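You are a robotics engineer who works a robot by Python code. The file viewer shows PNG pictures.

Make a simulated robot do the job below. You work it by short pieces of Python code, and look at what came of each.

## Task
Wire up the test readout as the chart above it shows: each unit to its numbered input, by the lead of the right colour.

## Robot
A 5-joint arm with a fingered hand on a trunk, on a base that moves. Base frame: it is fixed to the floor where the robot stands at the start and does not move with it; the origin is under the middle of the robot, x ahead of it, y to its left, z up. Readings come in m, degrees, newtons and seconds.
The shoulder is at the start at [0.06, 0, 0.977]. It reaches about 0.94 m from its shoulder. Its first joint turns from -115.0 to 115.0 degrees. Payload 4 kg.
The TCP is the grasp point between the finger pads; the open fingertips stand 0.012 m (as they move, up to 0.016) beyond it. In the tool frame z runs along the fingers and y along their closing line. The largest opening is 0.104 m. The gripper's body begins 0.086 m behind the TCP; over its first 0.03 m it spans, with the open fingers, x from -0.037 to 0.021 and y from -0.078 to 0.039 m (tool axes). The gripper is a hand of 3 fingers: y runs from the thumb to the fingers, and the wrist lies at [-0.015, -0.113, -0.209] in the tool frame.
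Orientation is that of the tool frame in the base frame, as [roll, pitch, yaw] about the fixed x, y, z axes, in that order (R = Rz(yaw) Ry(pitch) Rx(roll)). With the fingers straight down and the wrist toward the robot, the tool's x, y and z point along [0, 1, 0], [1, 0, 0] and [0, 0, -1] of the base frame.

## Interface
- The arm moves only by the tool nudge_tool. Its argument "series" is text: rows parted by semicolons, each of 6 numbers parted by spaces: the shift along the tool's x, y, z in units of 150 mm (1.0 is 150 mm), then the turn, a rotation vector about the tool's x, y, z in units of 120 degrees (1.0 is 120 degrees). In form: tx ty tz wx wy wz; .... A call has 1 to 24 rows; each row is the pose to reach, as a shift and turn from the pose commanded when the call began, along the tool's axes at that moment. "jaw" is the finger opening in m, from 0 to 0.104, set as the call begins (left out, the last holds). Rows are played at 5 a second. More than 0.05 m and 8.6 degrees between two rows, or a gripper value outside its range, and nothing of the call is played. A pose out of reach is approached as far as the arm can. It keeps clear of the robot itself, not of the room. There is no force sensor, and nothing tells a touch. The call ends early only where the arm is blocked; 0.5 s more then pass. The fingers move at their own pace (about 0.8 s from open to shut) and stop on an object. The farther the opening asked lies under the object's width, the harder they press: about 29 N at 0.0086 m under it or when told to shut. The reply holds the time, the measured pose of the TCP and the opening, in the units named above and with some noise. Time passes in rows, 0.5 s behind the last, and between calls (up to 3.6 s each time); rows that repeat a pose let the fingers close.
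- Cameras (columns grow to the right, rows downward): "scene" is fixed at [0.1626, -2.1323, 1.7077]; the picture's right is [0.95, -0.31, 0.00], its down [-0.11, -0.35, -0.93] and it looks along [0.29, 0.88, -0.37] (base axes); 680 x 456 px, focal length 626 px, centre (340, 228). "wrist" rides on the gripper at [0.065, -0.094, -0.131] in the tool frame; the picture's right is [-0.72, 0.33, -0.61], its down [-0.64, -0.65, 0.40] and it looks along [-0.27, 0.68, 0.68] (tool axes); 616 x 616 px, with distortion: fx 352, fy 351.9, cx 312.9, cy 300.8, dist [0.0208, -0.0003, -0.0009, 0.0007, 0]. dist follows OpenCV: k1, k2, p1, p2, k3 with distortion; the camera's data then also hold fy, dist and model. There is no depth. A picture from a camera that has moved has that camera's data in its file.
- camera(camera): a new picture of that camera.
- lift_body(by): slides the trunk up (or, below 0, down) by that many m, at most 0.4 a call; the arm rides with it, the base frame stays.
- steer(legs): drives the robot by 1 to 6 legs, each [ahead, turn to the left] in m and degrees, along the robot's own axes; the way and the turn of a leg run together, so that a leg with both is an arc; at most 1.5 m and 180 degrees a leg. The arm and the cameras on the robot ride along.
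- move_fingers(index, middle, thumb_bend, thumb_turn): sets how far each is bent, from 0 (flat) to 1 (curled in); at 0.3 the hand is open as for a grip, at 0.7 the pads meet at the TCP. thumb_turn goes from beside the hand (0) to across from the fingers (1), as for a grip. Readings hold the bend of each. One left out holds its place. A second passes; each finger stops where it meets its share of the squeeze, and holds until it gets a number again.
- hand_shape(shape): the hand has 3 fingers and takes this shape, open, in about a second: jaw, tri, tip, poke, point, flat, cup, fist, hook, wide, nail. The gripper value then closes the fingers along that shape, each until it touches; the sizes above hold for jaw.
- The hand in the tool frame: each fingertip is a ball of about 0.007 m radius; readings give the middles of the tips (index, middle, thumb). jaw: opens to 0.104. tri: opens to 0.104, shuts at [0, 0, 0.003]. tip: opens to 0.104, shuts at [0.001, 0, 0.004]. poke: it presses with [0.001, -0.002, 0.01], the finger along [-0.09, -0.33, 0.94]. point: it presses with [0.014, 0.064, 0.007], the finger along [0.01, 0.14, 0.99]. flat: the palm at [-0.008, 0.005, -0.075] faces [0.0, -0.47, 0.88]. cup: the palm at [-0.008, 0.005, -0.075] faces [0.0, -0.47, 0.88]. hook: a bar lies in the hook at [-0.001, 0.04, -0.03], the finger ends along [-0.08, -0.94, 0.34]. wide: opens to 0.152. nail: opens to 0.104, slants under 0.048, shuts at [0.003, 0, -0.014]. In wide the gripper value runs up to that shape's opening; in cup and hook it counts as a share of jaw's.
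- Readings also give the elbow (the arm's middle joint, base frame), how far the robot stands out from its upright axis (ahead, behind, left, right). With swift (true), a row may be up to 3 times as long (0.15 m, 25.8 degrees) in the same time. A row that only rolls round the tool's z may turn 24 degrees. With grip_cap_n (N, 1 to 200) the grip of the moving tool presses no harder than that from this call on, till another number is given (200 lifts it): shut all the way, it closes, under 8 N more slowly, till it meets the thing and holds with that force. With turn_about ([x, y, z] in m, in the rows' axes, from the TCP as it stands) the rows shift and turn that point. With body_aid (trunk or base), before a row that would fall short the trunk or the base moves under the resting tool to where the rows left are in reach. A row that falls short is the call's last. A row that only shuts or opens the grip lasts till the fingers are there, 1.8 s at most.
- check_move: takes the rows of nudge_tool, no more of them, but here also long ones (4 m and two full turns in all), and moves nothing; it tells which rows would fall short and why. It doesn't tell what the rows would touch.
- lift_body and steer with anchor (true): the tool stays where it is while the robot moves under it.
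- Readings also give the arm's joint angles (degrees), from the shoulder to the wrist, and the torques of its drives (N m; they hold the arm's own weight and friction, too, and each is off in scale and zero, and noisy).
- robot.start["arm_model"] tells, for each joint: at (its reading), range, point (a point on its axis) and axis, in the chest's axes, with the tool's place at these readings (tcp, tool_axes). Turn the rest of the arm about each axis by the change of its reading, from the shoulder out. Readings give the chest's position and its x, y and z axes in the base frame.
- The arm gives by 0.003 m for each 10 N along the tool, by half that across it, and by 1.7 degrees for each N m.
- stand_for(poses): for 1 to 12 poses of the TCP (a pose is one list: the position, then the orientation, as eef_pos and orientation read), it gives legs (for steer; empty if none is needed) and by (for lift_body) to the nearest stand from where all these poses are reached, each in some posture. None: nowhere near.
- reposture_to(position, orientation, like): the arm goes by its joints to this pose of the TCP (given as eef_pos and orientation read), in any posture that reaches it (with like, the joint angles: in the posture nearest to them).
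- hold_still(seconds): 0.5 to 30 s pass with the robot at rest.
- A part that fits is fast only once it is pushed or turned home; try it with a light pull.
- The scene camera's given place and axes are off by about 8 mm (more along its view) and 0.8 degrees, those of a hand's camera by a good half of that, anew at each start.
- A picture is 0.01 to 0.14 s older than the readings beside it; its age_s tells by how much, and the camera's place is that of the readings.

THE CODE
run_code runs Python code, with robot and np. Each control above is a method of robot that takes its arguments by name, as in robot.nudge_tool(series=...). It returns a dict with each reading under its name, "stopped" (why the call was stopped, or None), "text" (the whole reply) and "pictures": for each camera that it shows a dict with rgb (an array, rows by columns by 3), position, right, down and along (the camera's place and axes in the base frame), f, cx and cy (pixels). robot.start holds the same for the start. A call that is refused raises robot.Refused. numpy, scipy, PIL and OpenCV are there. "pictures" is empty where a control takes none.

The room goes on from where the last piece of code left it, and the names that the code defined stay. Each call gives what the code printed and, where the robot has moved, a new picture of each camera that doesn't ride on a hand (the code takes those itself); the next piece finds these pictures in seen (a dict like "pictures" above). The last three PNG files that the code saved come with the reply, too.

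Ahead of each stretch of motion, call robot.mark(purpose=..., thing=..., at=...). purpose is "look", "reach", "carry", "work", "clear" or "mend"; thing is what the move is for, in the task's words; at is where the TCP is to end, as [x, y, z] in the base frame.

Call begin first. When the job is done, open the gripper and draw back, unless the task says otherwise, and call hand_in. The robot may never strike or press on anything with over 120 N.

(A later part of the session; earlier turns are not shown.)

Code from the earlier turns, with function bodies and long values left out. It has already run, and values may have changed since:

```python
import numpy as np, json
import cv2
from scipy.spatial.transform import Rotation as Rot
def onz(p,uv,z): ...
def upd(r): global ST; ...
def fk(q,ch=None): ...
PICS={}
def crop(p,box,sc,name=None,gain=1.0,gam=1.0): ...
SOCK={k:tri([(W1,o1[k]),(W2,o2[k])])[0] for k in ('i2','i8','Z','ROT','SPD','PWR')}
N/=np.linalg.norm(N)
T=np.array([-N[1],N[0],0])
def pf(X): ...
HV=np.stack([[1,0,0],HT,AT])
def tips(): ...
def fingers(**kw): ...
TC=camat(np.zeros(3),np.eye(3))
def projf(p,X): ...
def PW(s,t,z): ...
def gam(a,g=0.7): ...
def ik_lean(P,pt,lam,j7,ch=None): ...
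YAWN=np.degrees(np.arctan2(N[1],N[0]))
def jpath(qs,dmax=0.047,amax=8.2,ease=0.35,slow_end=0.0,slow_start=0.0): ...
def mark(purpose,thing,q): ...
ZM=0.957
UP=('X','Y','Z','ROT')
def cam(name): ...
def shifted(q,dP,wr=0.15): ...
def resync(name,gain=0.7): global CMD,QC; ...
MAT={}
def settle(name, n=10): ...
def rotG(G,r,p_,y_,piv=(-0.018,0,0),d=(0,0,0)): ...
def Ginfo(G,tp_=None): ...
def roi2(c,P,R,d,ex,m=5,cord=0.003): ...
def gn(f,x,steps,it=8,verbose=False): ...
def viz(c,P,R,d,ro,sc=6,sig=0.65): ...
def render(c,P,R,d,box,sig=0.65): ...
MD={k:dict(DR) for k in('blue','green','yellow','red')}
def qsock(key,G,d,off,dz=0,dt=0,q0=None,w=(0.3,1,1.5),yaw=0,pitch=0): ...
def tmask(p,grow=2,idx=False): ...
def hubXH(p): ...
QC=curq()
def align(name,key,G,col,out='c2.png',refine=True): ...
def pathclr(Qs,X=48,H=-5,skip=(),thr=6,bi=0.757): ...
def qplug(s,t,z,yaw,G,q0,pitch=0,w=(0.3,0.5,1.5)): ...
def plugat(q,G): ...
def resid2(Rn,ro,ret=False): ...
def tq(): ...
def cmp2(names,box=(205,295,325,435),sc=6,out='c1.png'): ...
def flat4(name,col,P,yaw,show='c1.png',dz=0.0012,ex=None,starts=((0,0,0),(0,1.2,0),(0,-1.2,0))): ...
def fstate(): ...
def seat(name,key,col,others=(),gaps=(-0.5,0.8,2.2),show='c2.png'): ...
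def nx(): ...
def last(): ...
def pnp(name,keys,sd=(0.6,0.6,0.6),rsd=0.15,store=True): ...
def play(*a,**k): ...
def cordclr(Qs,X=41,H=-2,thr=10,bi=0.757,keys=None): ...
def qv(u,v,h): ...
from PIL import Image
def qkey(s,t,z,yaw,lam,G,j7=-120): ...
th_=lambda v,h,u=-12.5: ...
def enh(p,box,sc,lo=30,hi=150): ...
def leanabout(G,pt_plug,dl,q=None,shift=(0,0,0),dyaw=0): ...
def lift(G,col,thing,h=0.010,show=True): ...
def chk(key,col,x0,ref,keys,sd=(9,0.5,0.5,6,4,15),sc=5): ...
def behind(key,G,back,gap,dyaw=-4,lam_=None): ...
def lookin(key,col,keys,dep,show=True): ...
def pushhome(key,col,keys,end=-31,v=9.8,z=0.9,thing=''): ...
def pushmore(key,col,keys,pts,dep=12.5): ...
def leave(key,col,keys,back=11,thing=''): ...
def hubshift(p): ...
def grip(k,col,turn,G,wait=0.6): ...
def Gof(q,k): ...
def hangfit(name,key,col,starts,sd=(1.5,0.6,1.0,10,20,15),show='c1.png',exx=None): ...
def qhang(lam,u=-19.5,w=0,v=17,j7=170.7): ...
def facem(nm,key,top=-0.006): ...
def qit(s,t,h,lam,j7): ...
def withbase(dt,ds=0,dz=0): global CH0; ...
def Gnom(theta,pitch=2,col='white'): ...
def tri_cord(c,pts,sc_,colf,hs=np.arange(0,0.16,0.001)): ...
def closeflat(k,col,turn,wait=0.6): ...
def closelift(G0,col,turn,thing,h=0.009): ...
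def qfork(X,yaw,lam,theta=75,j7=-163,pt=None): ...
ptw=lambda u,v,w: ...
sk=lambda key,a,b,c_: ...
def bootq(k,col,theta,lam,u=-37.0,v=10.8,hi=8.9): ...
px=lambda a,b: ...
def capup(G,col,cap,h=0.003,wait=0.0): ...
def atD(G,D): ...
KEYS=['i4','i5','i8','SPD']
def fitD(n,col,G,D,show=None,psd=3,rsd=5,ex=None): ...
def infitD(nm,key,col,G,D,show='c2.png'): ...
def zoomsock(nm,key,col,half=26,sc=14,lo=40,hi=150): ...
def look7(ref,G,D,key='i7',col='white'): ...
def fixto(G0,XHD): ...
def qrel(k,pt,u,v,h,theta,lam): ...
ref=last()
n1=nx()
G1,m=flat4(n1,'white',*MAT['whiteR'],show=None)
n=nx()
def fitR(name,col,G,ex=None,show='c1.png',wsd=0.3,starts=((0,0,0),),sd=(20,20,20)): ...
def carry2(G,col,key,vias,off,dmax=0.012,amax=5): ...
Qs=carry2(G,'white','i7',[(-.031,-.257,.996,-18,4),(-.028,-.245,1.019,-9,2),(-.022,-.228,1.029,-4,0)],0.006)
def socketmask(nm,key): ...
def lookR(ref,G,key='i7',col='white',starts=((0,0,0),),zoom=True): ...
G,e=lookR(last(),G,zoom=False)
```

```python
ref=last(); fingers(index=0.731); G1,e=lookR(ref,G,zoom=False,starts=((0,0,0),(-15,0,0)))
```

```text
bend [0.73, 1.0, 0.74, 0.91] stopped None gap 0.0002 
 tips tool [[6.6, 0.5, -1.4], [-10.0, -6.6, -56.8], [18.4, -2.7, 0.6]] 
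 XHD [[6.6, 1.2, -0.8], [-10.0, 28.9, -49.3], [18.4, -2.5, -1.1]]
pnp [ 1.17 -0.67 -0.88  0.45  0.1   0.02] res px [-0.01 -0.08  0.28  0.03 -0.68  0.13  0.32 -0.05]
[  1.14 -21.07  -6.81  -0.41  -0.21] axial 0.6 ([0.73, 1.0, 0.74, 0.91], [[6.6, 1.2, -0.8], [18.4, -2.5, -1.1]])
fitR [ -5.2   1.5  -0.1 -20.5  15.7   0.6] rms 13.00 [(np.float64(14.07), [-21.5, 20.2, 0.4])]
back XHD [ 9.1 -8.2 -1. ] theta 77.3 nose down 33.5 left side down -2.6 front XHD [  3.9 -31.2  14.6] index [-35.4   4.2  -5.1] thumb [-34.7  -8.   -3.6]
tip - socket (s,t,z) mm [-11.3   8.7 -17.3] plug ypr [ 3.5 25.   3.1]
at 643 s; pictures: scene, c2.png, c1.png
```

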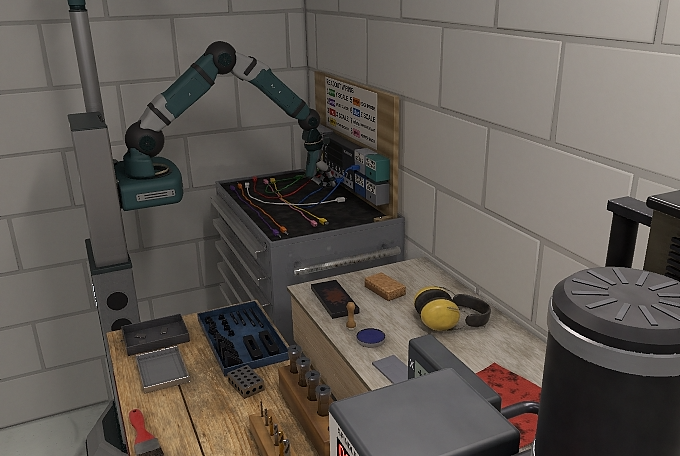

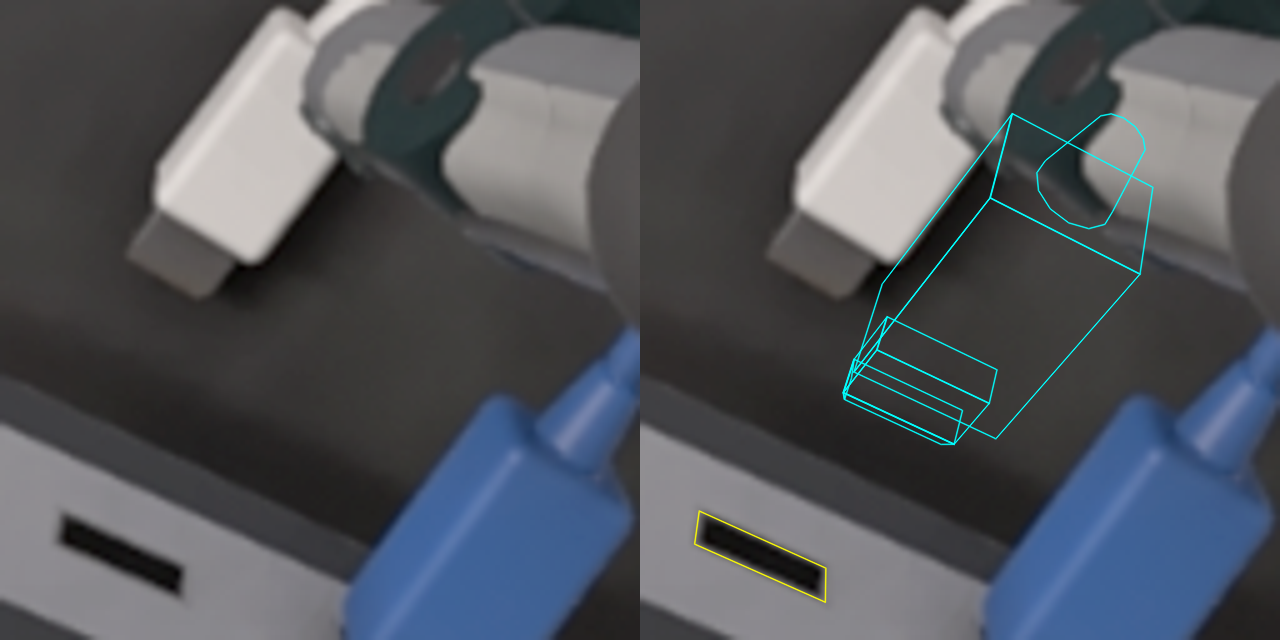

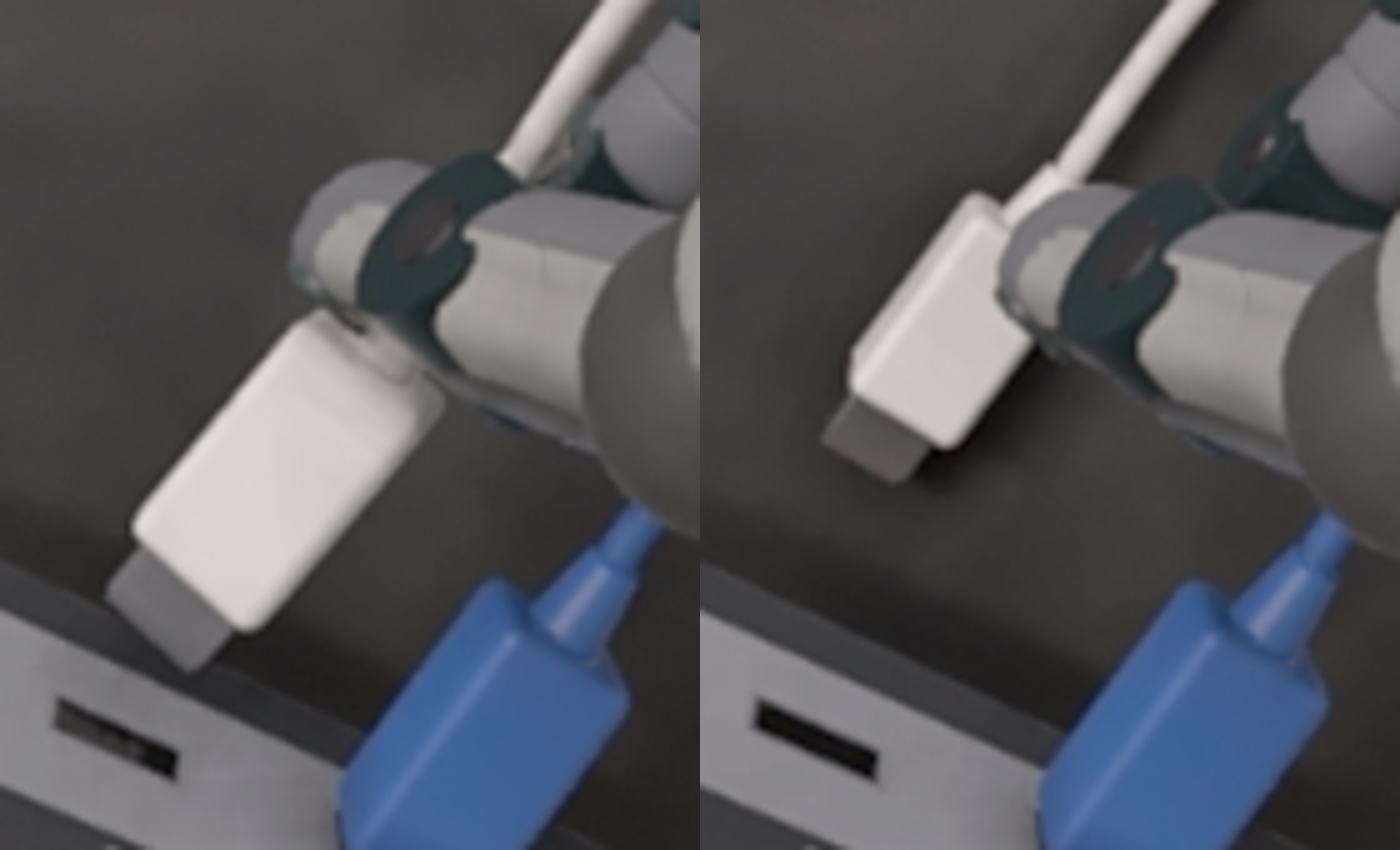

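```python
n=nx(); p=settle(n); pnp(n,['i4','i5','i8','i7']); c=cam(n); P_=np.array(onz(c,(235,373),ZM+0.012)).ravel(); P_[2]=ZM+0.0072
G0,m=flat4(n,'white',P_,YAWN-5,show='c1.png'); MAT['whiteR']=m; x=seat(n,'i6','blue',show='c2.png')
```

```text
pnp [ 0.68 -0.9   0.08 -0.   -0.   -0.12] res px [-0.11  0.04  0.08 -0.01 -0.06 -0.    0.04 -0.02]
flat [-0.01   -0.2182] yaw -3.5 moved [0.6 0.2] 1.5 rms 12.9
theta 84.3 nose down 8.5 left side down 0.5 front XHD [  8.7 -34.   65.7] index [-44.3   5.1  60.6] thumb [-41.8  -7.1  61.2]
i6 gap 0.9  t 0.1  yaw -3.1 rms 10.6 [(np.float64(1.0), [0.9, 0.1, -3.1]), (np.float64(1.0), [0.8, 0.1, -3.1]), (np.float64(1.0), [1.0, 0.1, -3.1])]
at 643 s; pictures: c1.png, c2.png
```

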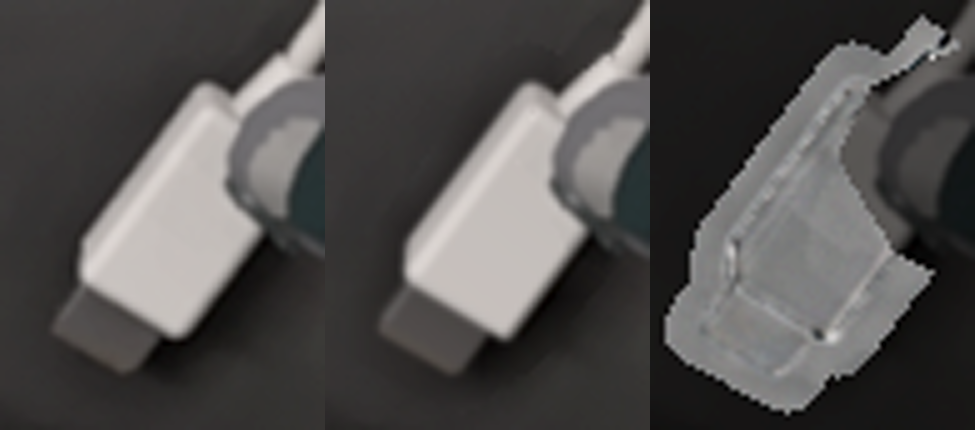

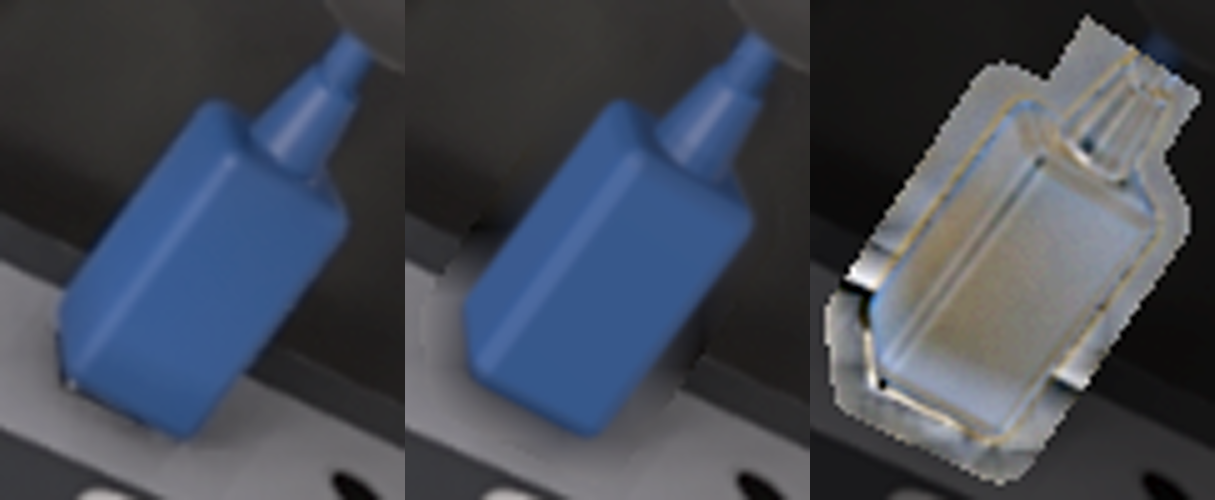

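```python
resync(last()); ITS=np.array([5.2,-1.2,-5.5])
qg=qrel('whiteR',ITS,-18.8,17.2,8.9,82.5,7); print(qg.round(1))
q1=shifted(qg,-0.028*T-0.012*N+[0,0,0.052]); q2=shifted(qg,-0.024*T-0.006*N+[0,0,0.021]); q3=shifted(qg,[0,0,0.012]-0.003*T-0.002*N)
mark('mend','white lead, right plug',qg)
play(jpath([QC,q1],dmax=0.014),cap=200); fingers(index=0.757,thumb_bend=0.735,thumb_turn=0.672)
Qs=jpath([QC,q2,q3],dmax=0.012); print(len(Qs),pathclr(Qs+[qg],40,-2,thr=4),cordclr(Qs+[qg],40,-2,thr=4))
play(Qs); print(tq(),fstate()); n=nx(); p=settle(n); G0,MAT['whiteR']=flat4(n,'white',*MAT['whiteR'],show='c1.png'); print(hubXH(p))
Image.fromarray(gam(p['rgb'],0.7)).save('c2.png')
```

```text
[  -0.8   53.6   82.4   37.  -168. ]
t 643.7 rows 3 stopped None | err mm [-0.2 -1.3  0.5] deg [ 0.03 -0.2   0.13] | q [   2.    46.2   86.7   39.9 -170.9] gap 0.0002
bend [0.75, 1.0, 0.75, 0.77] stopped None gap 0.0161 
 tips tool [[5.3, -3.4, -3.8], [-10.0, -6.6, -56.8], [36.2, -4.0, -3.5]] 
 XHD [[5.3, -0.4, -5.1], [-10.0, 28.9, -49.3], [36.2, -1.1, -5.2]]
6 [(-2.1, 'th1', 'whiteR', 6), (-2.0, 'th1', 'mat', 6), (-0.7, 'th3', 'boot i6', 6), (1.4, 'idx2', 'mat', 6), (1.5, 'idx1', 'whiteR', 4), (2.0, 'idx1', 'mat', 6), (2.7, 'th1', 'whiteR.boot', 6), (2.9, 'th2', 'whiteR', 6), (3.7, 'idx2', 'whiteR', 6), (3.8, 'mid2', 'boot i6', 2), (3.9, 'idx2', 'whiteR.boot', 4)] [(-8.2, 'mid3', 'blue i6', 3), (-2.9, 'palmI', 'blue i6', 6), (-1.4, 'palmM', 'blue i6', 6), (1.3, 'mid2', 'blue i6', 1), (3.1, 'idx3', 'blue i6', 6), (3.4, 'th3', 'blue i6', 6)]
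t 646.5 rows 6 stopped None | err mm [-0.2 -1.3 -0.2] deg [-0.02 -0.12  0.15] | q [  -0.4   51.9   83.6   37.4 -168.6] gap 0.0194
[  0.33 -23.01  -6.17  -0.35  -0.18] ([0.75, 1.0, 0.78, 0.77], [[5.3, -0.4, -5.1], [39.0, -0.9, -5.7]])
flat [-0.0107 -0.2181] yaw -3.0 moved [-0.7 -0. ] 0.4 rms 13.4
theta 82.2 nose down 7.1 left side down 0.5 front XHD [ 16.1 -21.    9.7] index [-20.6  13.4  12.4] thumb [-24.7 -20.1  12.3]
[38.4 -2.4]
at 646 s; pictures: scene, c1.png, c2.png
```

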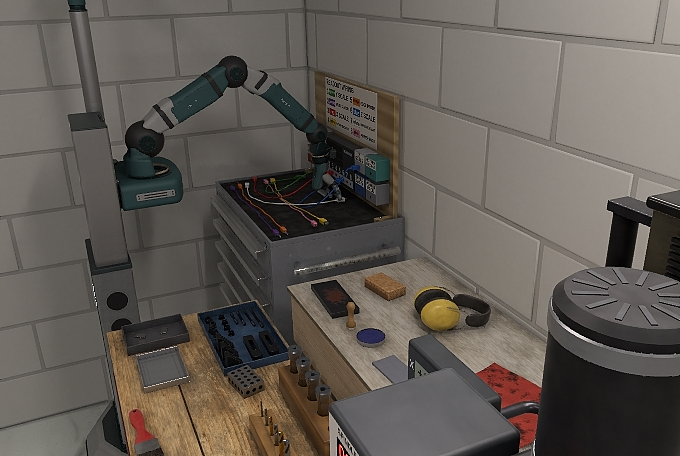

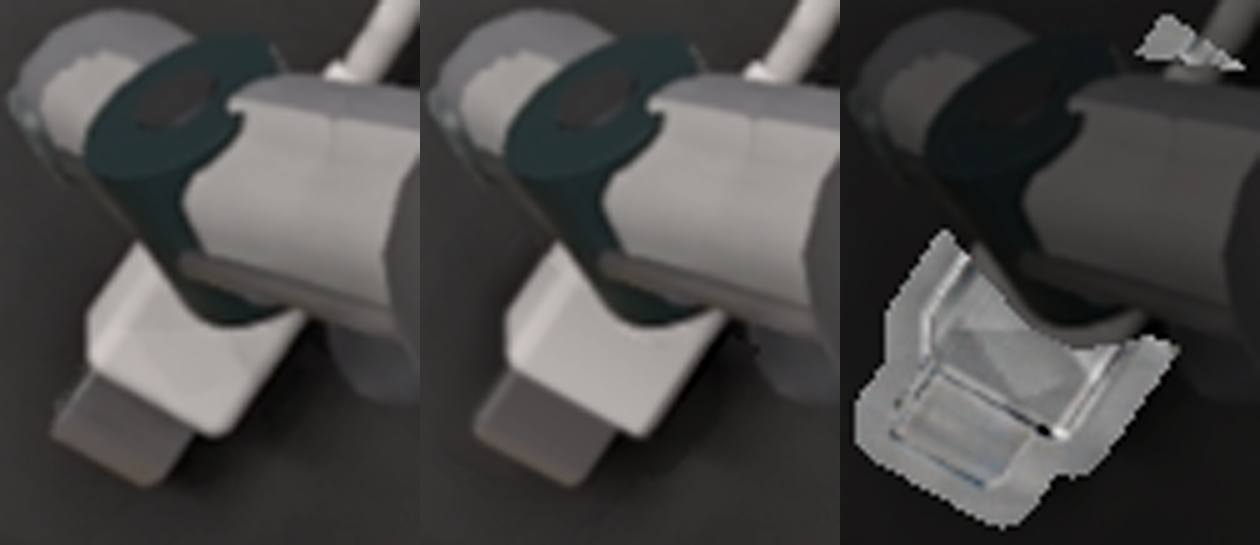

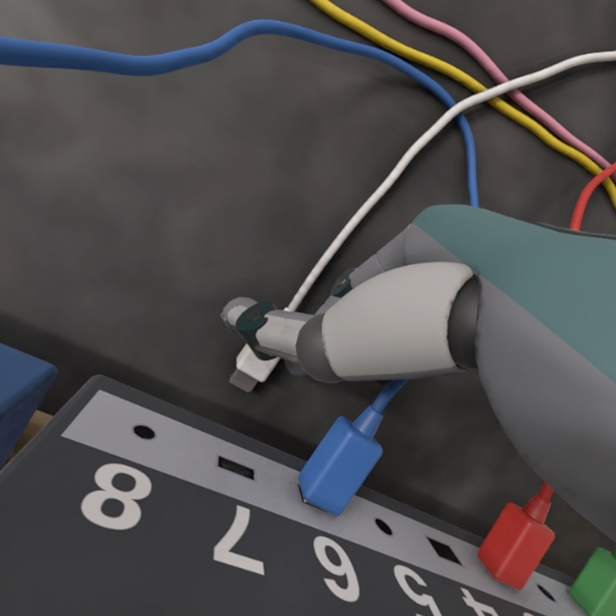

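```python
resync(last())
qg=qrel('whiteR',ITS,-18.8,16.6,9.1,82.5,7)
Qs=[shifted(QC,[0,0,-0.002]+0.0015*T),shifted(qg,[0,0,0.007]-0.0004*T),shifted(qg,[0,0,0.003]),qg]
play(Qs,cap=12); print(tq(),fstate()); n=nx(); p=settle(n); G0,MAT['whiteR']=flat4(n,'white',*MAT['whiteR'],show='c1.png'); print(hubXH(p))
```

```text
t 647.5 rows 4 stopped None | err mm [0.2 0.4 1.4] deg [ 0.07 -0.32 -0.31] | q [  -0.7   53.2   83.    36.6 -168.3] gap 0.0194
[  0.36 -21.71  -5.99  -0.52  -0.18] ([0.75, 1.0, 0.77, 0.77], [[4.7, -1.6, -6.1], [39.1, -1.8, -6.2]])
flat [-0.0101 -0.2171] yaw -2.9 moved [0.6 1.1] 0.1 rms 12.4
theta 82.0 nose down 7.3 left side down 0.5 front XHD [ 18.7 -21.9  -0.2] index [-18.7  16.7   3.7] thumb [-23.3 -17.4   3. ]
[38.7 -3.3]
at 648 s; pictures: scene, c1.png
```

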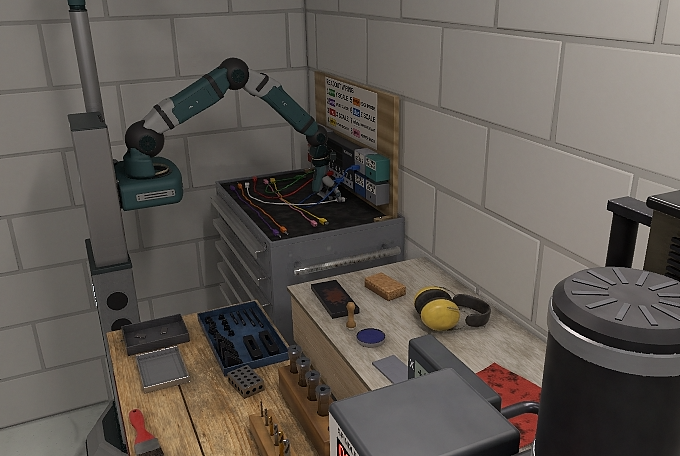

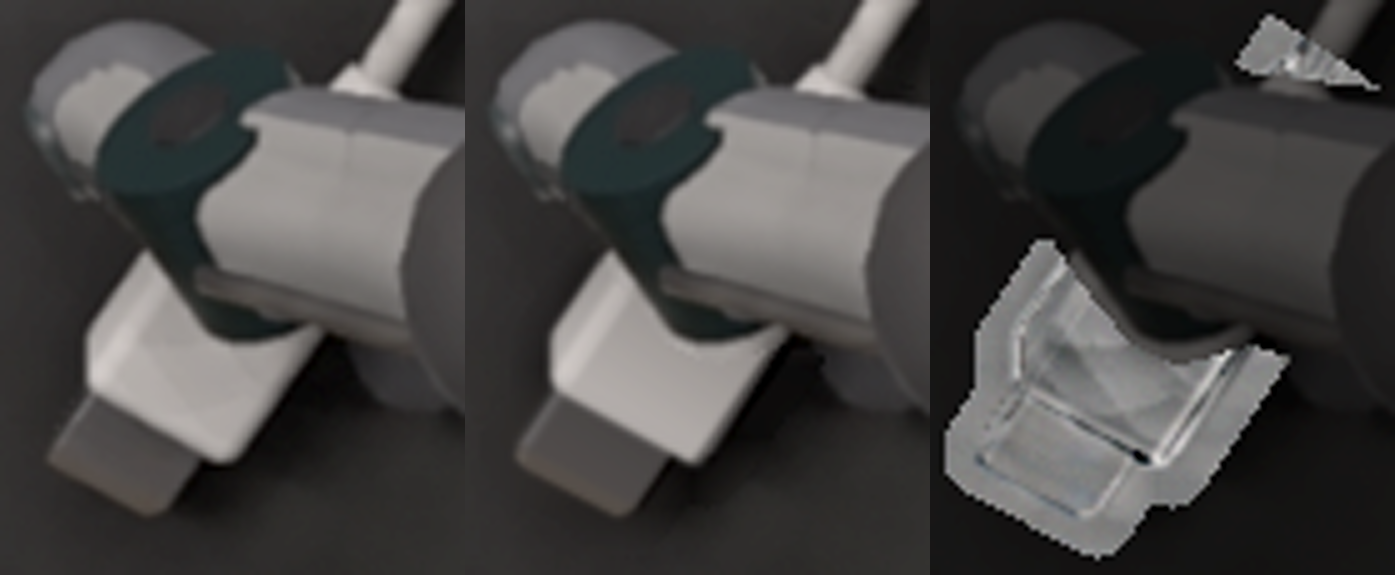

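```python
play([shifted(QC,[0,0,-0.0014])],quiet=True); print(tq()); n=nx(); p=settle(n,n=5); G0,MAT['whiteR']=flat4(n,'white',*MAT['whiteR'],show=None); D0=(HV@G0[0])[2]*1000
ref=last(); fingers(thumb_turn=0.805); print(tq())
Qs=[shifted(QC,v) for v in ([0,0,0.002]-0.0005*T,-0.002*N-0.003*T+[0,0,0.004],-0.006*N-0.010*T+[0,0,0.006],-0.011*N-0.020*T+[0,0,0.008])]
mark('carry','white lead, right plug',Qs[-1]); play(Qs); print(fstate()); n=nx(); p=settle(n); print('hub',hubXH(p),tq())
G=fitD(n,'white',rotG(G0,0,0,-2,d=(0,2.5,0)),D0,show='c2.png'); cmp2([ref,n],box=(195,290,345,435),sc=4)
```

```text
[  0.61 -20.92  -5.23  -0.33  -0.24]
settled after 2
flat [-0.0091 -0.2168] yaw -3.3 moved [1.  0.3] -0.4 rms 12.4
theta 82.5 nose down 7.1 left side down 0.6 front XHD [ 17.5 -22.   -0.2] index [-19.2  15.3   3.6] thumb [-23.4 -18.8   2.9]
bend [0.75, 1.0, 0.69, 0.8] stopped None gap 0.0129 
 tips tool [[4.7, -4.9, -3.9], [-10.0, -6.6, -56.8], [33.3, -9.1, -0.5]] 
 XHD [[4.7, -1.6, -6.1], [-10.0, 28.9, -49.3], [33.3, -7.0, -5.9]]
[  1.79 -20.23  -4.6   -0.3   -0.24]
t 651.0 rows 4 stopped None | err mm [-0.5 -0.2  1. ] deg [ 0.04 -0.2  -0.28] | q [   1.3   51.    86.3   35.5 -170.3] gap 0.0112
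([0.73, 1.0, 0.73, 0.85], [[4.5, 2.8, 0.8], [31.2, 1.6, -2.5]])
settled after 7
hub [28.3 -1.3] [  1.48 -22.24  -5.87  -0.31  -0.18]
fit3 [ -4.1  -1.3  -0.1 -15.    3.   -1.6] sd [0.1 0.  0.1 0.5 0.5 0.2] rms 13.15 [(np.float64(13.15), [-15.3, 3.1, -1.5]), (np.float64(13.16), [-15.3, 2.4, -1.8])]
theta 86.2 nose down 10.1 left side down 15.8 front XHD [ 17.8 -17.7   0.3] index [-19.2  15.2   0.2] thumb [-20.4 -11.4  -4.1]
at 651 s; pictures: scene, c2.png, c1.png
```

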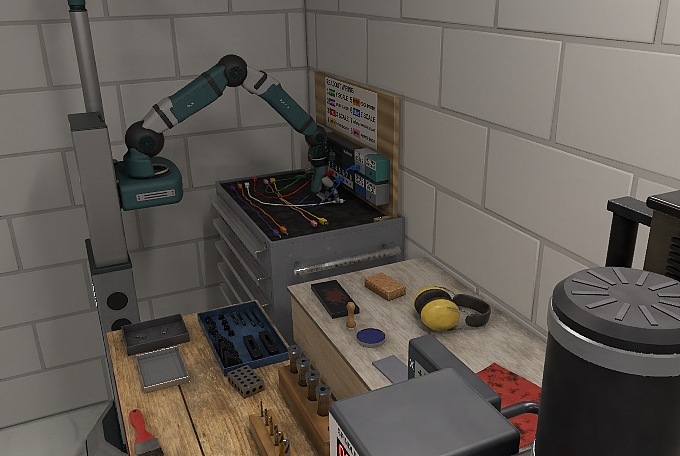

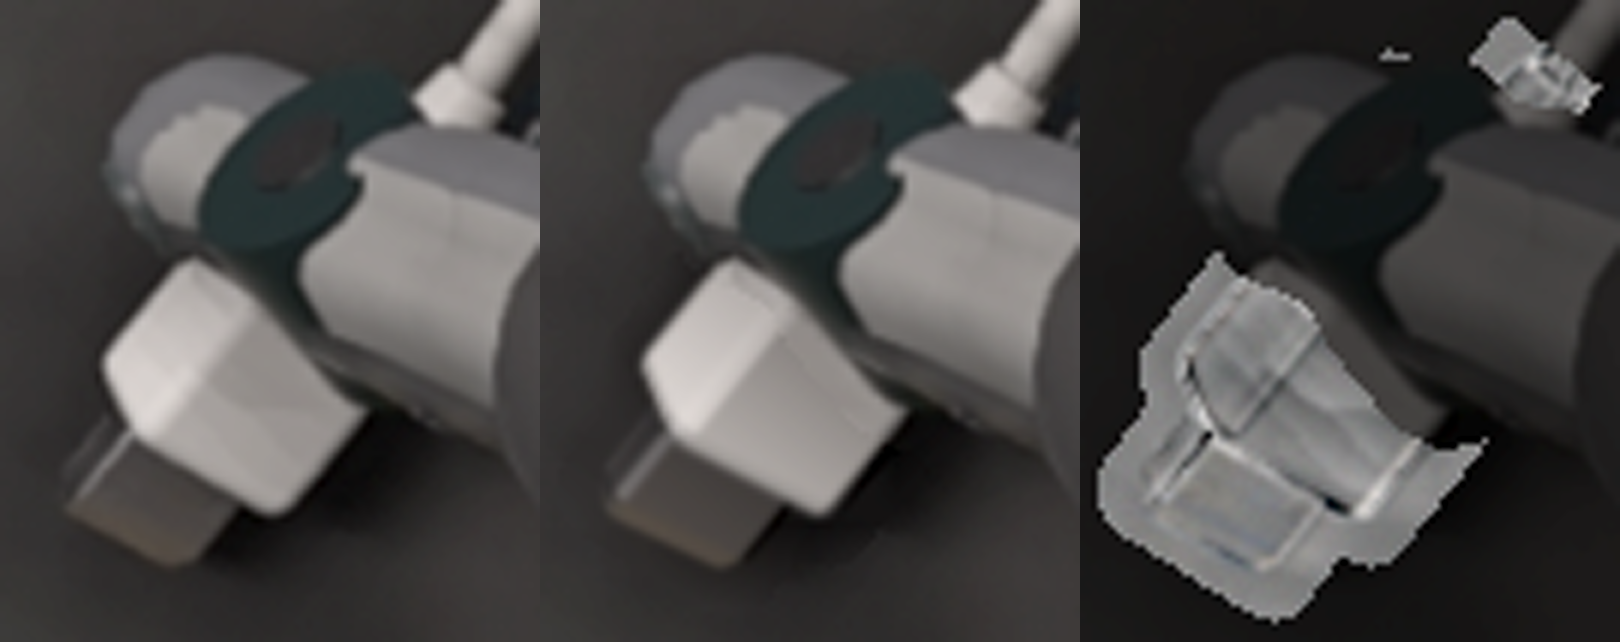

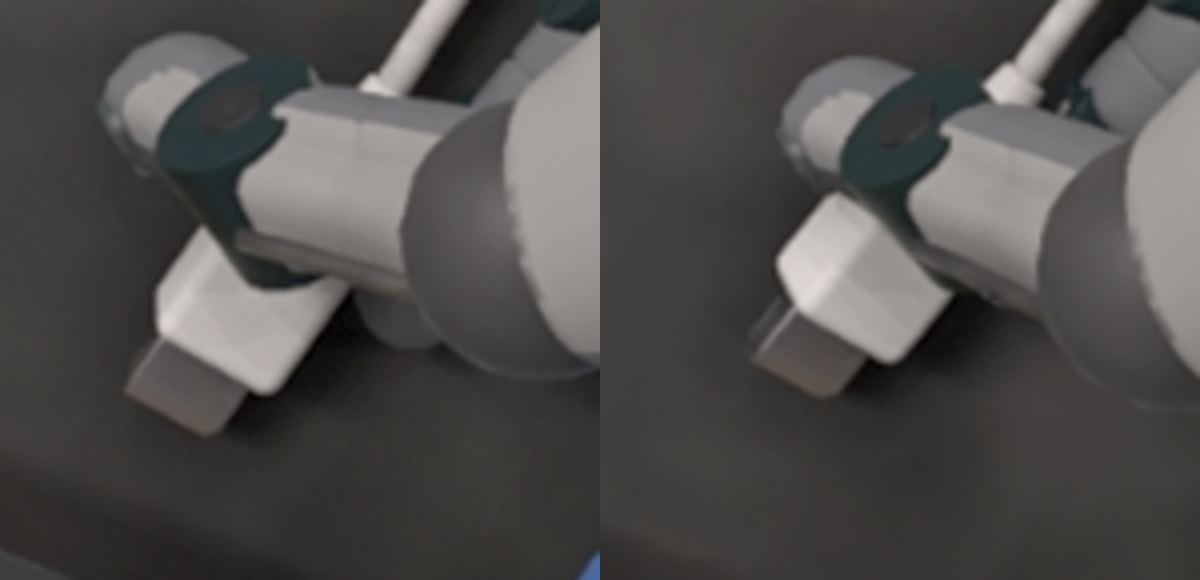

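```python
Gheld=G
cand={'front':[],'left':[],'right':[]}
for nm,p_ in PICS.items():
    if not(nm[0]=='w' and nm[1:].isdigit()) or 'st' not in p_: continue
    c=cam(nm)
    for k_,X in (('front',[PW(-.363,t_,ZM+.01) for t_ in np.arange(-.45,.18,.03)]),('left',[PW(s_,.18,ZM+.01) for s_ in np.arange(-.35,0,.03)]),('right',[PW(s_,-.474,ZM+.01) for s_ in np.arange(-.35,0,.03)])):
        X=np.array(X); dep=(X-c['position'])@c['along']; uv=projf(c,X); ok=(dep>0.05)&(uv[:,0]>10)&(uv[:,0]<606)&(uv[:,1]>10)&(uv[:,1]<606)&~((uv[:,0]>300)&(uv[:,1]>200))
        if ok.sum()>=2: cand[k_].append((round(float(np.linalg.norm(X[ok]-c['position'],axis=1).min()),3),nm,int(ok.sum()),pf(c['position']).round(3).tolist()))
for k_ in cand: print(k_,len(cand[k_])); [print('  ',a) for a in sorted(cand[k_])[:40:4]]
```

```text
front 69
   (0.172, 'w217', 5, [-0.299, -0.39, 1.13])
   (0.207, 'w241', 5, [-0.364, -0.354, 1.176])
   (0.293, 'w178', 2, [-0.137, -0.144, 1.138])
   (0.334, 'w147', 2, [-0.083, -0.057, 1.13])
   (0.34, 'w146', 7, [-0.11, -0.098, 1.195])
   (0.35, 'w143', 4, [-0.096, -0.061, 1.189])
   (0.396, 'w128', 2, [-0.052, -0.077, 1.19])
   (0.401, 'w220', 2, [-0.043, -0.008, 1.192])
   (0.407, 'w282', 2, [-0.05, -0.263, 1.163])
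   (0.415, 'w284', 2, [-0.04, -0.26, 1.168])
left 35
   (0.148, 'w9', 6, [-0.166, 0.152, 1.115])
   (0.163, 'w11', 5, [-0.078, 0.132, 1.126])
   (0.172, 'w14', 5, [-0.102, 0.138, 1.136])
   (0.184, 'w19', 6, [-0.115, 0.145, 1.151])
   (0.187, 'w145', 4, [-0.073, 0.104, 1.139])
   (0.199, 'w7', 4, [-0.159, 0.154, 1.167])
   (0.378, 'w232', 5, [-0.11, -0.008, 1.298])
   (0.437, 'w40', 12, [-0.082, 0.151, 1.406])
   (0.488, 'w5', 9, [-0.332, 0.125, 1.45])
right 57
   (0.156, 'w103', 6, [-0.071, -0.464, 1.126])
   (0.157, 'w94', 7, [-0.072, -0.469, 1.126])
   (0.167, 'w104', 7, [-0.072, -0.464, 1.136])
   (0.181, 'w217', 5, [-0.299, -0.39, 1.13])
   (0.185, 'w48', 4, [-0.12, -0.374, 1.125])
   (0.195, 'w122', 3, [-0.154, -0.359, 1.127])
   (0.197, 'w216', 5, [-0.298, -0.389, 1.147])
   (0.206, 'w127', 4, [-0.153, -0.359, 1.14])
   (0.253, 'w42', 6, [-0.14, -0.335, 1.181])
   (0.318, 'w90', 6, [-0.049, -0.363, 1.268])
at 651 s; pictures: none, as the robot has not moved
```

```python
ims=[gam(PICS[k_]['rgb'],0.7) for k_ in ('w217','w241','w9','w103')]
Image.fromarray(np.vstack([np.hstack(ims[:2]),np.hstack(ims[2:])])).save('c1.png')
```

```text
at 651 s; pictures: c1.png
```

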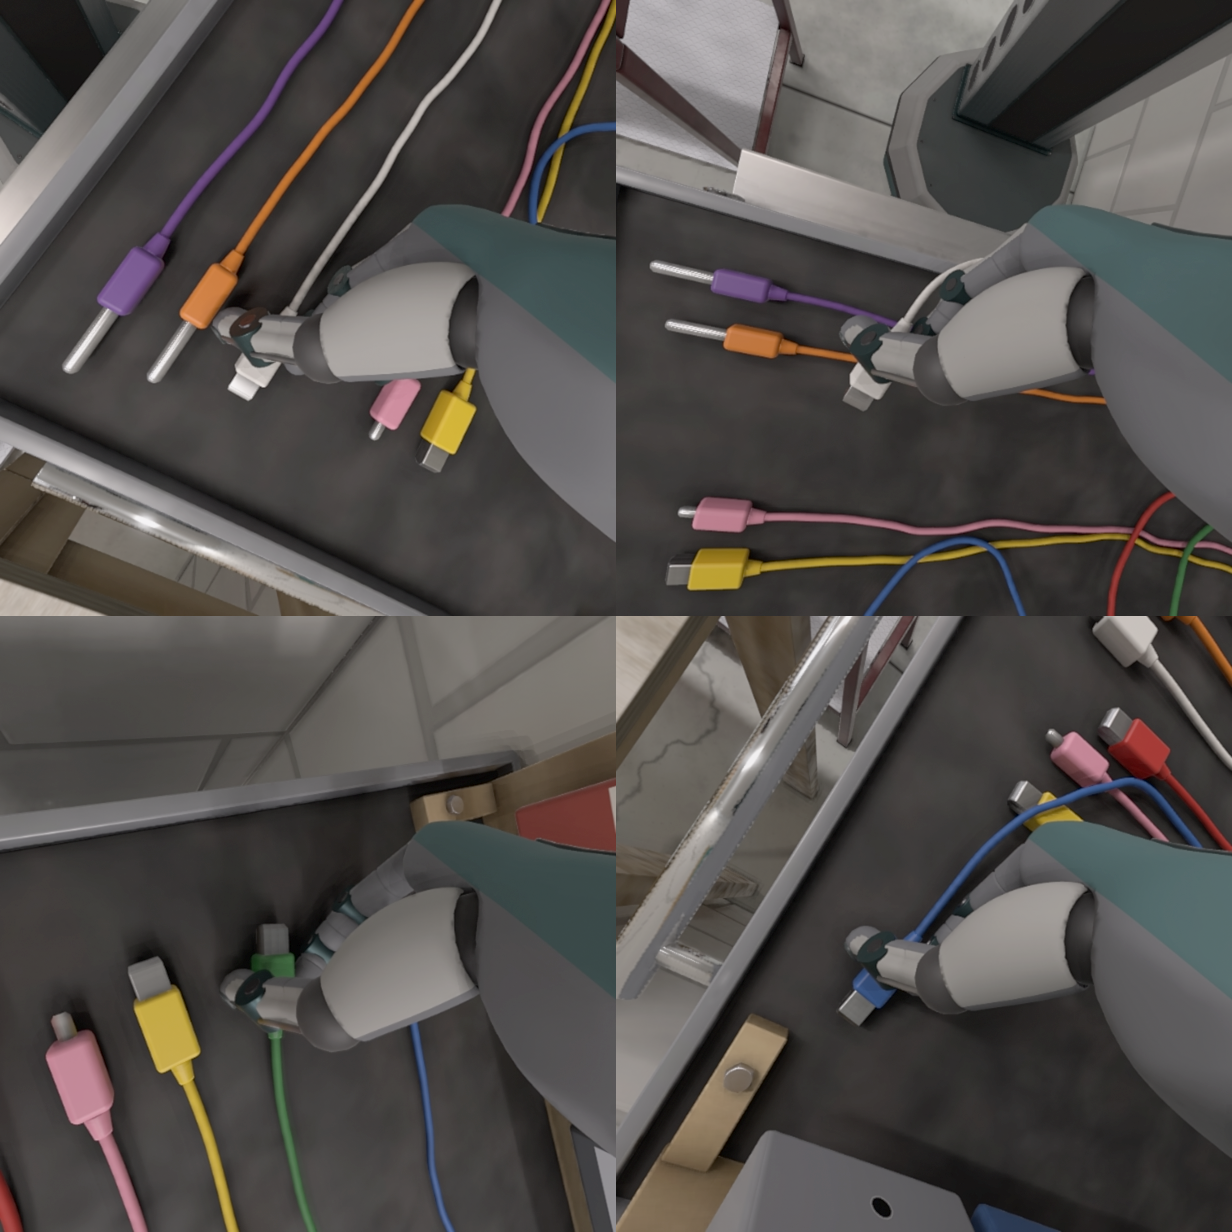

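```python
ref=last(); resync(ref); print(plugat(QC,G))
Qs=[shifted(QC,v) for v in (-0.003*N-0.003*T,-0.007*N-0.007*T,-0.010*N-0.010*T,-0.011*N-0.011*T)]
mark('mend','white lead, right plug',Qs[-1]); play(Qs,cap=200); print(fstate(),tq()); n=nx(); p=settle(n); print('hub',hubXH(p))
G=fitD(n,'white',G,0.3,show=None); cmp2([ref,n],box=(195,290,345,435),sc=4)
```

```text
(array([-0.0254, -0.236 ,  0.9721]), array([ -6.9,   3. , -15.4]))
t 652.3 rows 4 stopped None | err mm [ 0.7 -0.8  1.2] deg [-0.05 -0.05  0.48] | q [   2.4   49.7   88.9   34.2 -171.3] gap 0.0115
([0.72, 1.0, 0.82, 0.85], [[5.1, 2.6, 1.6], [31.4, 5.7, -1.3]]) [  1.28 -19.95  -5.24  -0.06  -0.13]
settled after 2
hub [28.7  0.2]
fit3 [-0.1  0.  -0.1  5.1  1.1 -0.7] sd [0.1 0.1 0.1 0.5 0.5 0.3] rms 12.99 [(np.float64(13.01), [6.4, 0.9, -1.0]), (np.float64(13.03), [4.2, 1.9, -0.2])]
theta 87.2 nose down 11.0 left side down 11.0 front XHD [ 18.1 -17.6   0.6] index [-19.   14.6  -1.8] thumb [-23.9 -11.4  -5. ]
at 652 s; pictures: scene, c1.png
```

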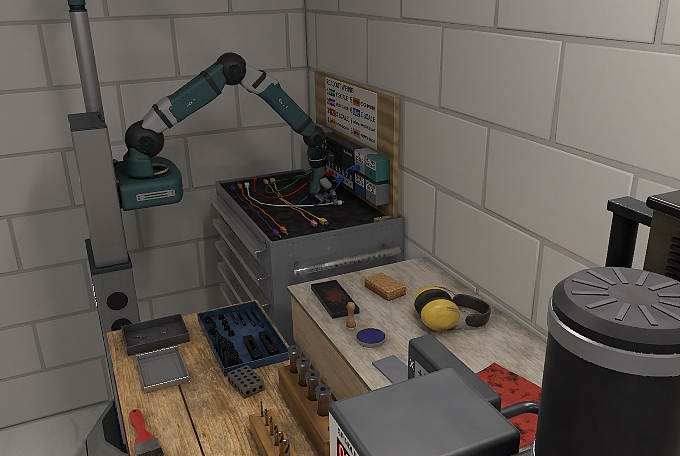

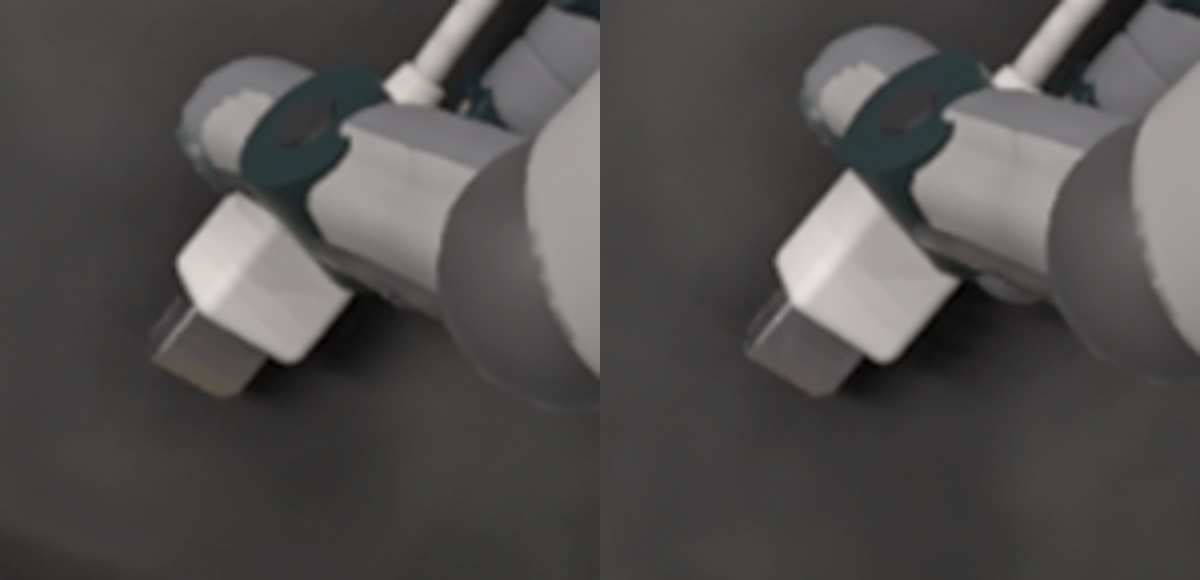

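```python
fingers(index=0.757,thumb_bend=0.722,thumb_turn=0.668)
resync(last()); P_,R_=fk(QC); Pg=P_+R_@G[0]
qa=ik_lean(P_+R_@(HV.T@ITS/1000)+[0,0,0.010],HV.T@ITS/1000,1.0,QC[4]+2)[0]
play(jpath([QC,shifted(QC,[0,0,0.006]),qa],dmax=0.006)); fingers(thumb_turn=0.74); upd(robot.hold_still(seconds=0.5)); print(fstate(),tq())
n=nx(); p=settle(n); G0,m=flat4(n,'white',Pg,YAWN-7,show='c1.png'); print(hubXH(p)); crop(p,(150,230,400,480),3,'c2.png',gam=0.65)
```

```text
bend [0.75, 1.0, 0.76, 0.76] stopped None gap 0.0211 
 tips tool [[5.2, -3.8, -4.3], [-10.0, -6.6, -56.8], [40.7, -6.8, -2.4]] 
 XHD [[5.2, -0.4, -5.7], [-10.0, 28.9, -49.3], [40.7, -4.0, -6.0]]
t 654.7 rows 4 stopped None | err mm [-0.5  0.1 -0.7] deg [ 0.01  0.19 -0.14] | q [   2.2   51.5   82.2   45.5 -168.7] gap 0.0198
bend [0.75, 1.0, 0.73, 0.81] stopped None gap 0.0117 
 tips tool [[5.2, -3.8, -4.3], [-10.0, -6.6, -56.8], [31.4, -5.9, -1.8]] 
 XHD [[5.2, -0.4, -5.7], [-10.0, 28.9, -49.3], [31.4, -3.6, -5.0]]
([0.75, 1.0, 0.73, 0.81], [[5.2, -0.4, -5.7], [31.4, -3.6, -5.0]]) [  1.1  -22.68  -6.3   -0.29  -0.21]
settled after 3
flat [-0.0326 -0.2505] yaw -7.7 moved [ 3.5 -2.6] -0.7 rms 15.6
theta 84.3 nose down 0.9 left side down 0.2 front XHD [ 20.4 -22.4  14.1] index [-20.6  17.3  19.6] thumb [-20.1  -9.1  18.8]
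[31.6 -5.3]
at 656 s; pictures: scene, c1.png, c2.png
```

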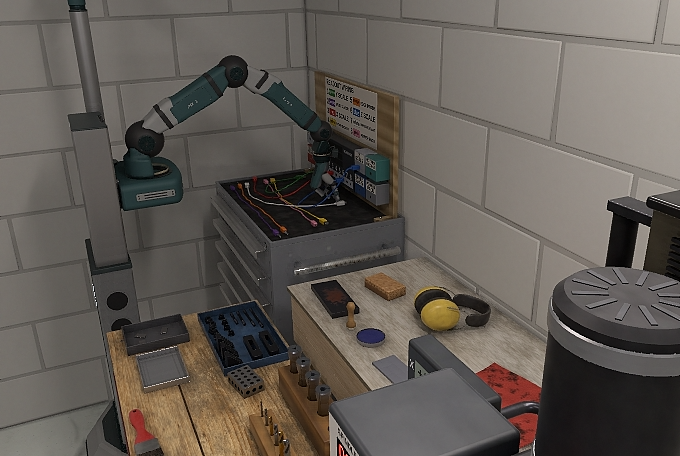

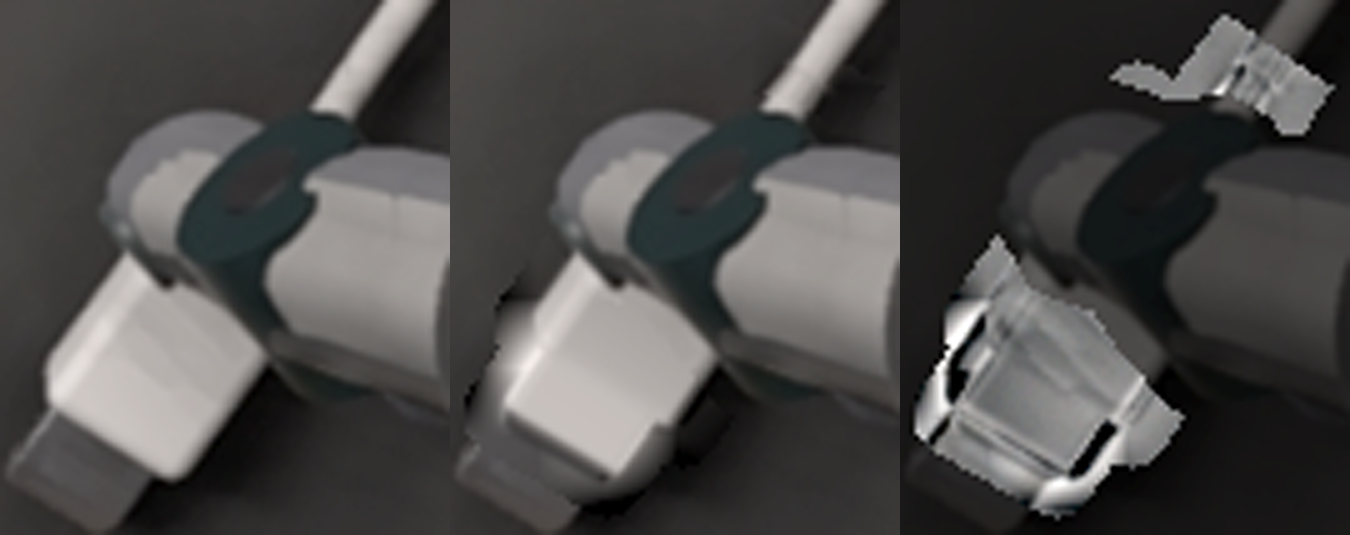

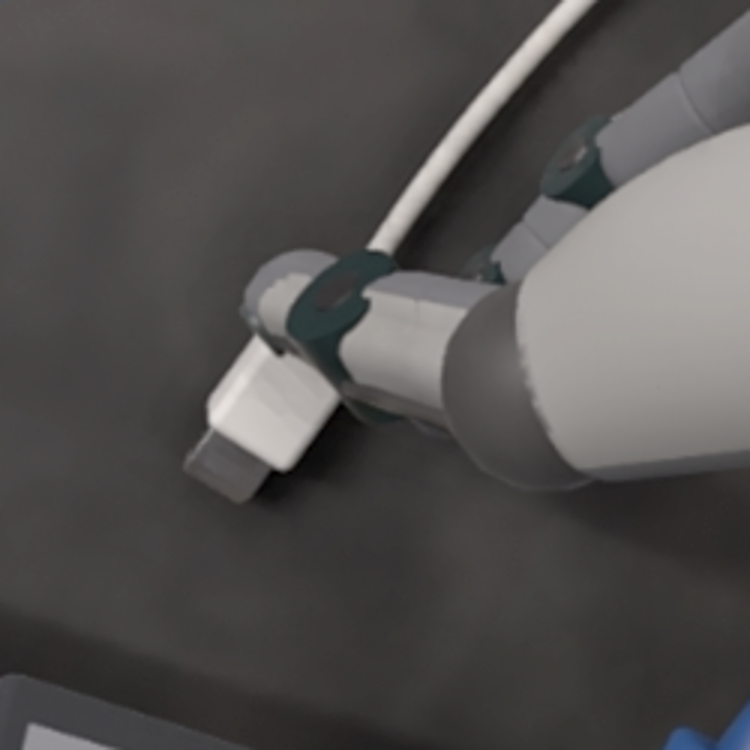

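```python
fingers(thumb_bend=0.742)
n=nx(); p=settle(n); c=cam(n); P_=np.array(onz(c,(232,380),ZM+0.012)).ravel(); P_[2]=ZM+0.0072
G0,m=flat4(n,'white',P_,YAWN-8,show='c1.png'); MAT['whiteR']=m; print(hubXH(p)); resync(n)
```

```text
bend [0.75, 1.0, 0.77, 0.8] stopped None gap 0.0116 
 tips tool [[5.2, -3.8, -4.3], [-10.0, -6.6, -56.8], [31.9, -2.2, -2.4]] 
 XHD [[5.2, -0.4, -5.7], [-10.0, 28.9, -49.3], [31.9, -0.3, -3.2]]
settled after 9
flat [-0.0263 -0.2517] yaw -9.1 moved [-0.2 -0.1] -1.1 rms 12.2
theta 85.6 nose down 0.9 left side down 0.2 front XHD [ 20.2 -28.9  14.2] index [-27.5  17.   19.6] thumb [-29.7  -9.6  17. ]
[31.4 -3.1]
at 657 s; pictures: scene, c1.png
```

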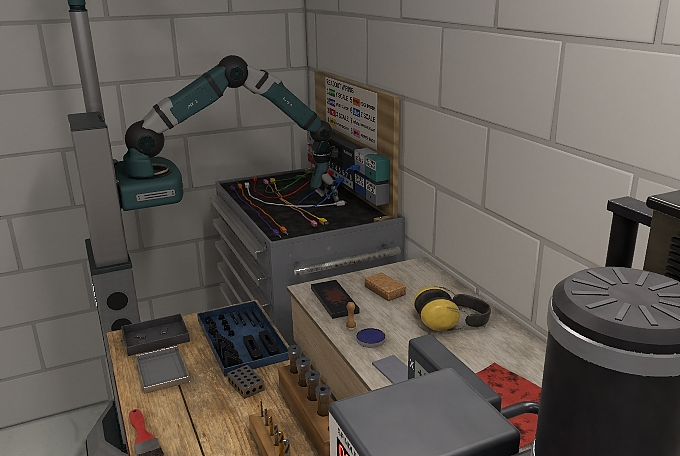

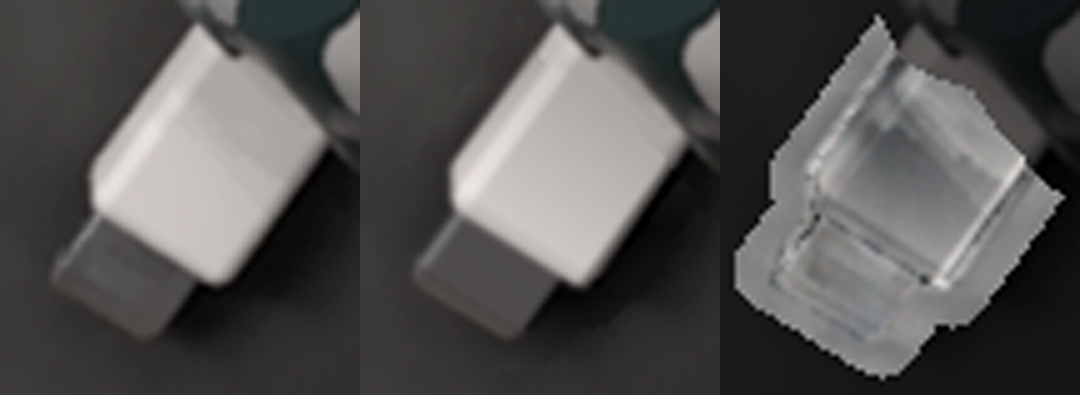

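```python
fingers(index=0.745); ft=tips()@HV.T*1000; ITW=ft[0].copy()
qg=qrel('whiteR',ITW,-18.5,13.2,8.6,83.5,4); print(qg.round(1)); Ginfo(Gof(qg,'whiteR'))
mark('reach','white lead, right plug',qg)
play(jpath([QC,shifted(qg,[0,0,0.0115])],dmax=0.004),quiet=True); n=nx(); p=settle(n,n=6); G0,MAT['whiteR']=flat4(n,'white',*MAT['whiteR'],show='c1.png'); print(tq())
```

```text
bend [0.74, 1.0, 0.73, 0.8] stopped None gap 0.0114 
 tips tool [[4.8, -2.5, -2.1], [-10.0, -6.6, -56.8], [30.8, -2.1, -1.8]] 
 XHD [[4.8, -0.7, -3.2], [-10.0, 28.9, -49.3], [30.8, -0.6, -2.7]]
[   2.5   53.    82.6   40.4 -166.8]
theta 83.5 nose down 4.0 left side down 0.5 front XHD [ 15.8 -20.5  -0.6] index [-18.5  13.2   1.4] thumb [-21.5 -12.6   0.5]
flat [-0.0267 -0.2516] yaw -8.1 moved [-0.5  0. ] 1.0 rms 13.5
theta 82.4 nose down 3.8 left side down 0.4 front XHD [ 15.9 -19.5  10.3] index [-18.   13.4  12.4] thumb [-21.4 -13.9  11.8]
[  1.04 -22.22  -6.42  -0.31  -0.23]
at 659 s; pictures: scene, c1.png
```

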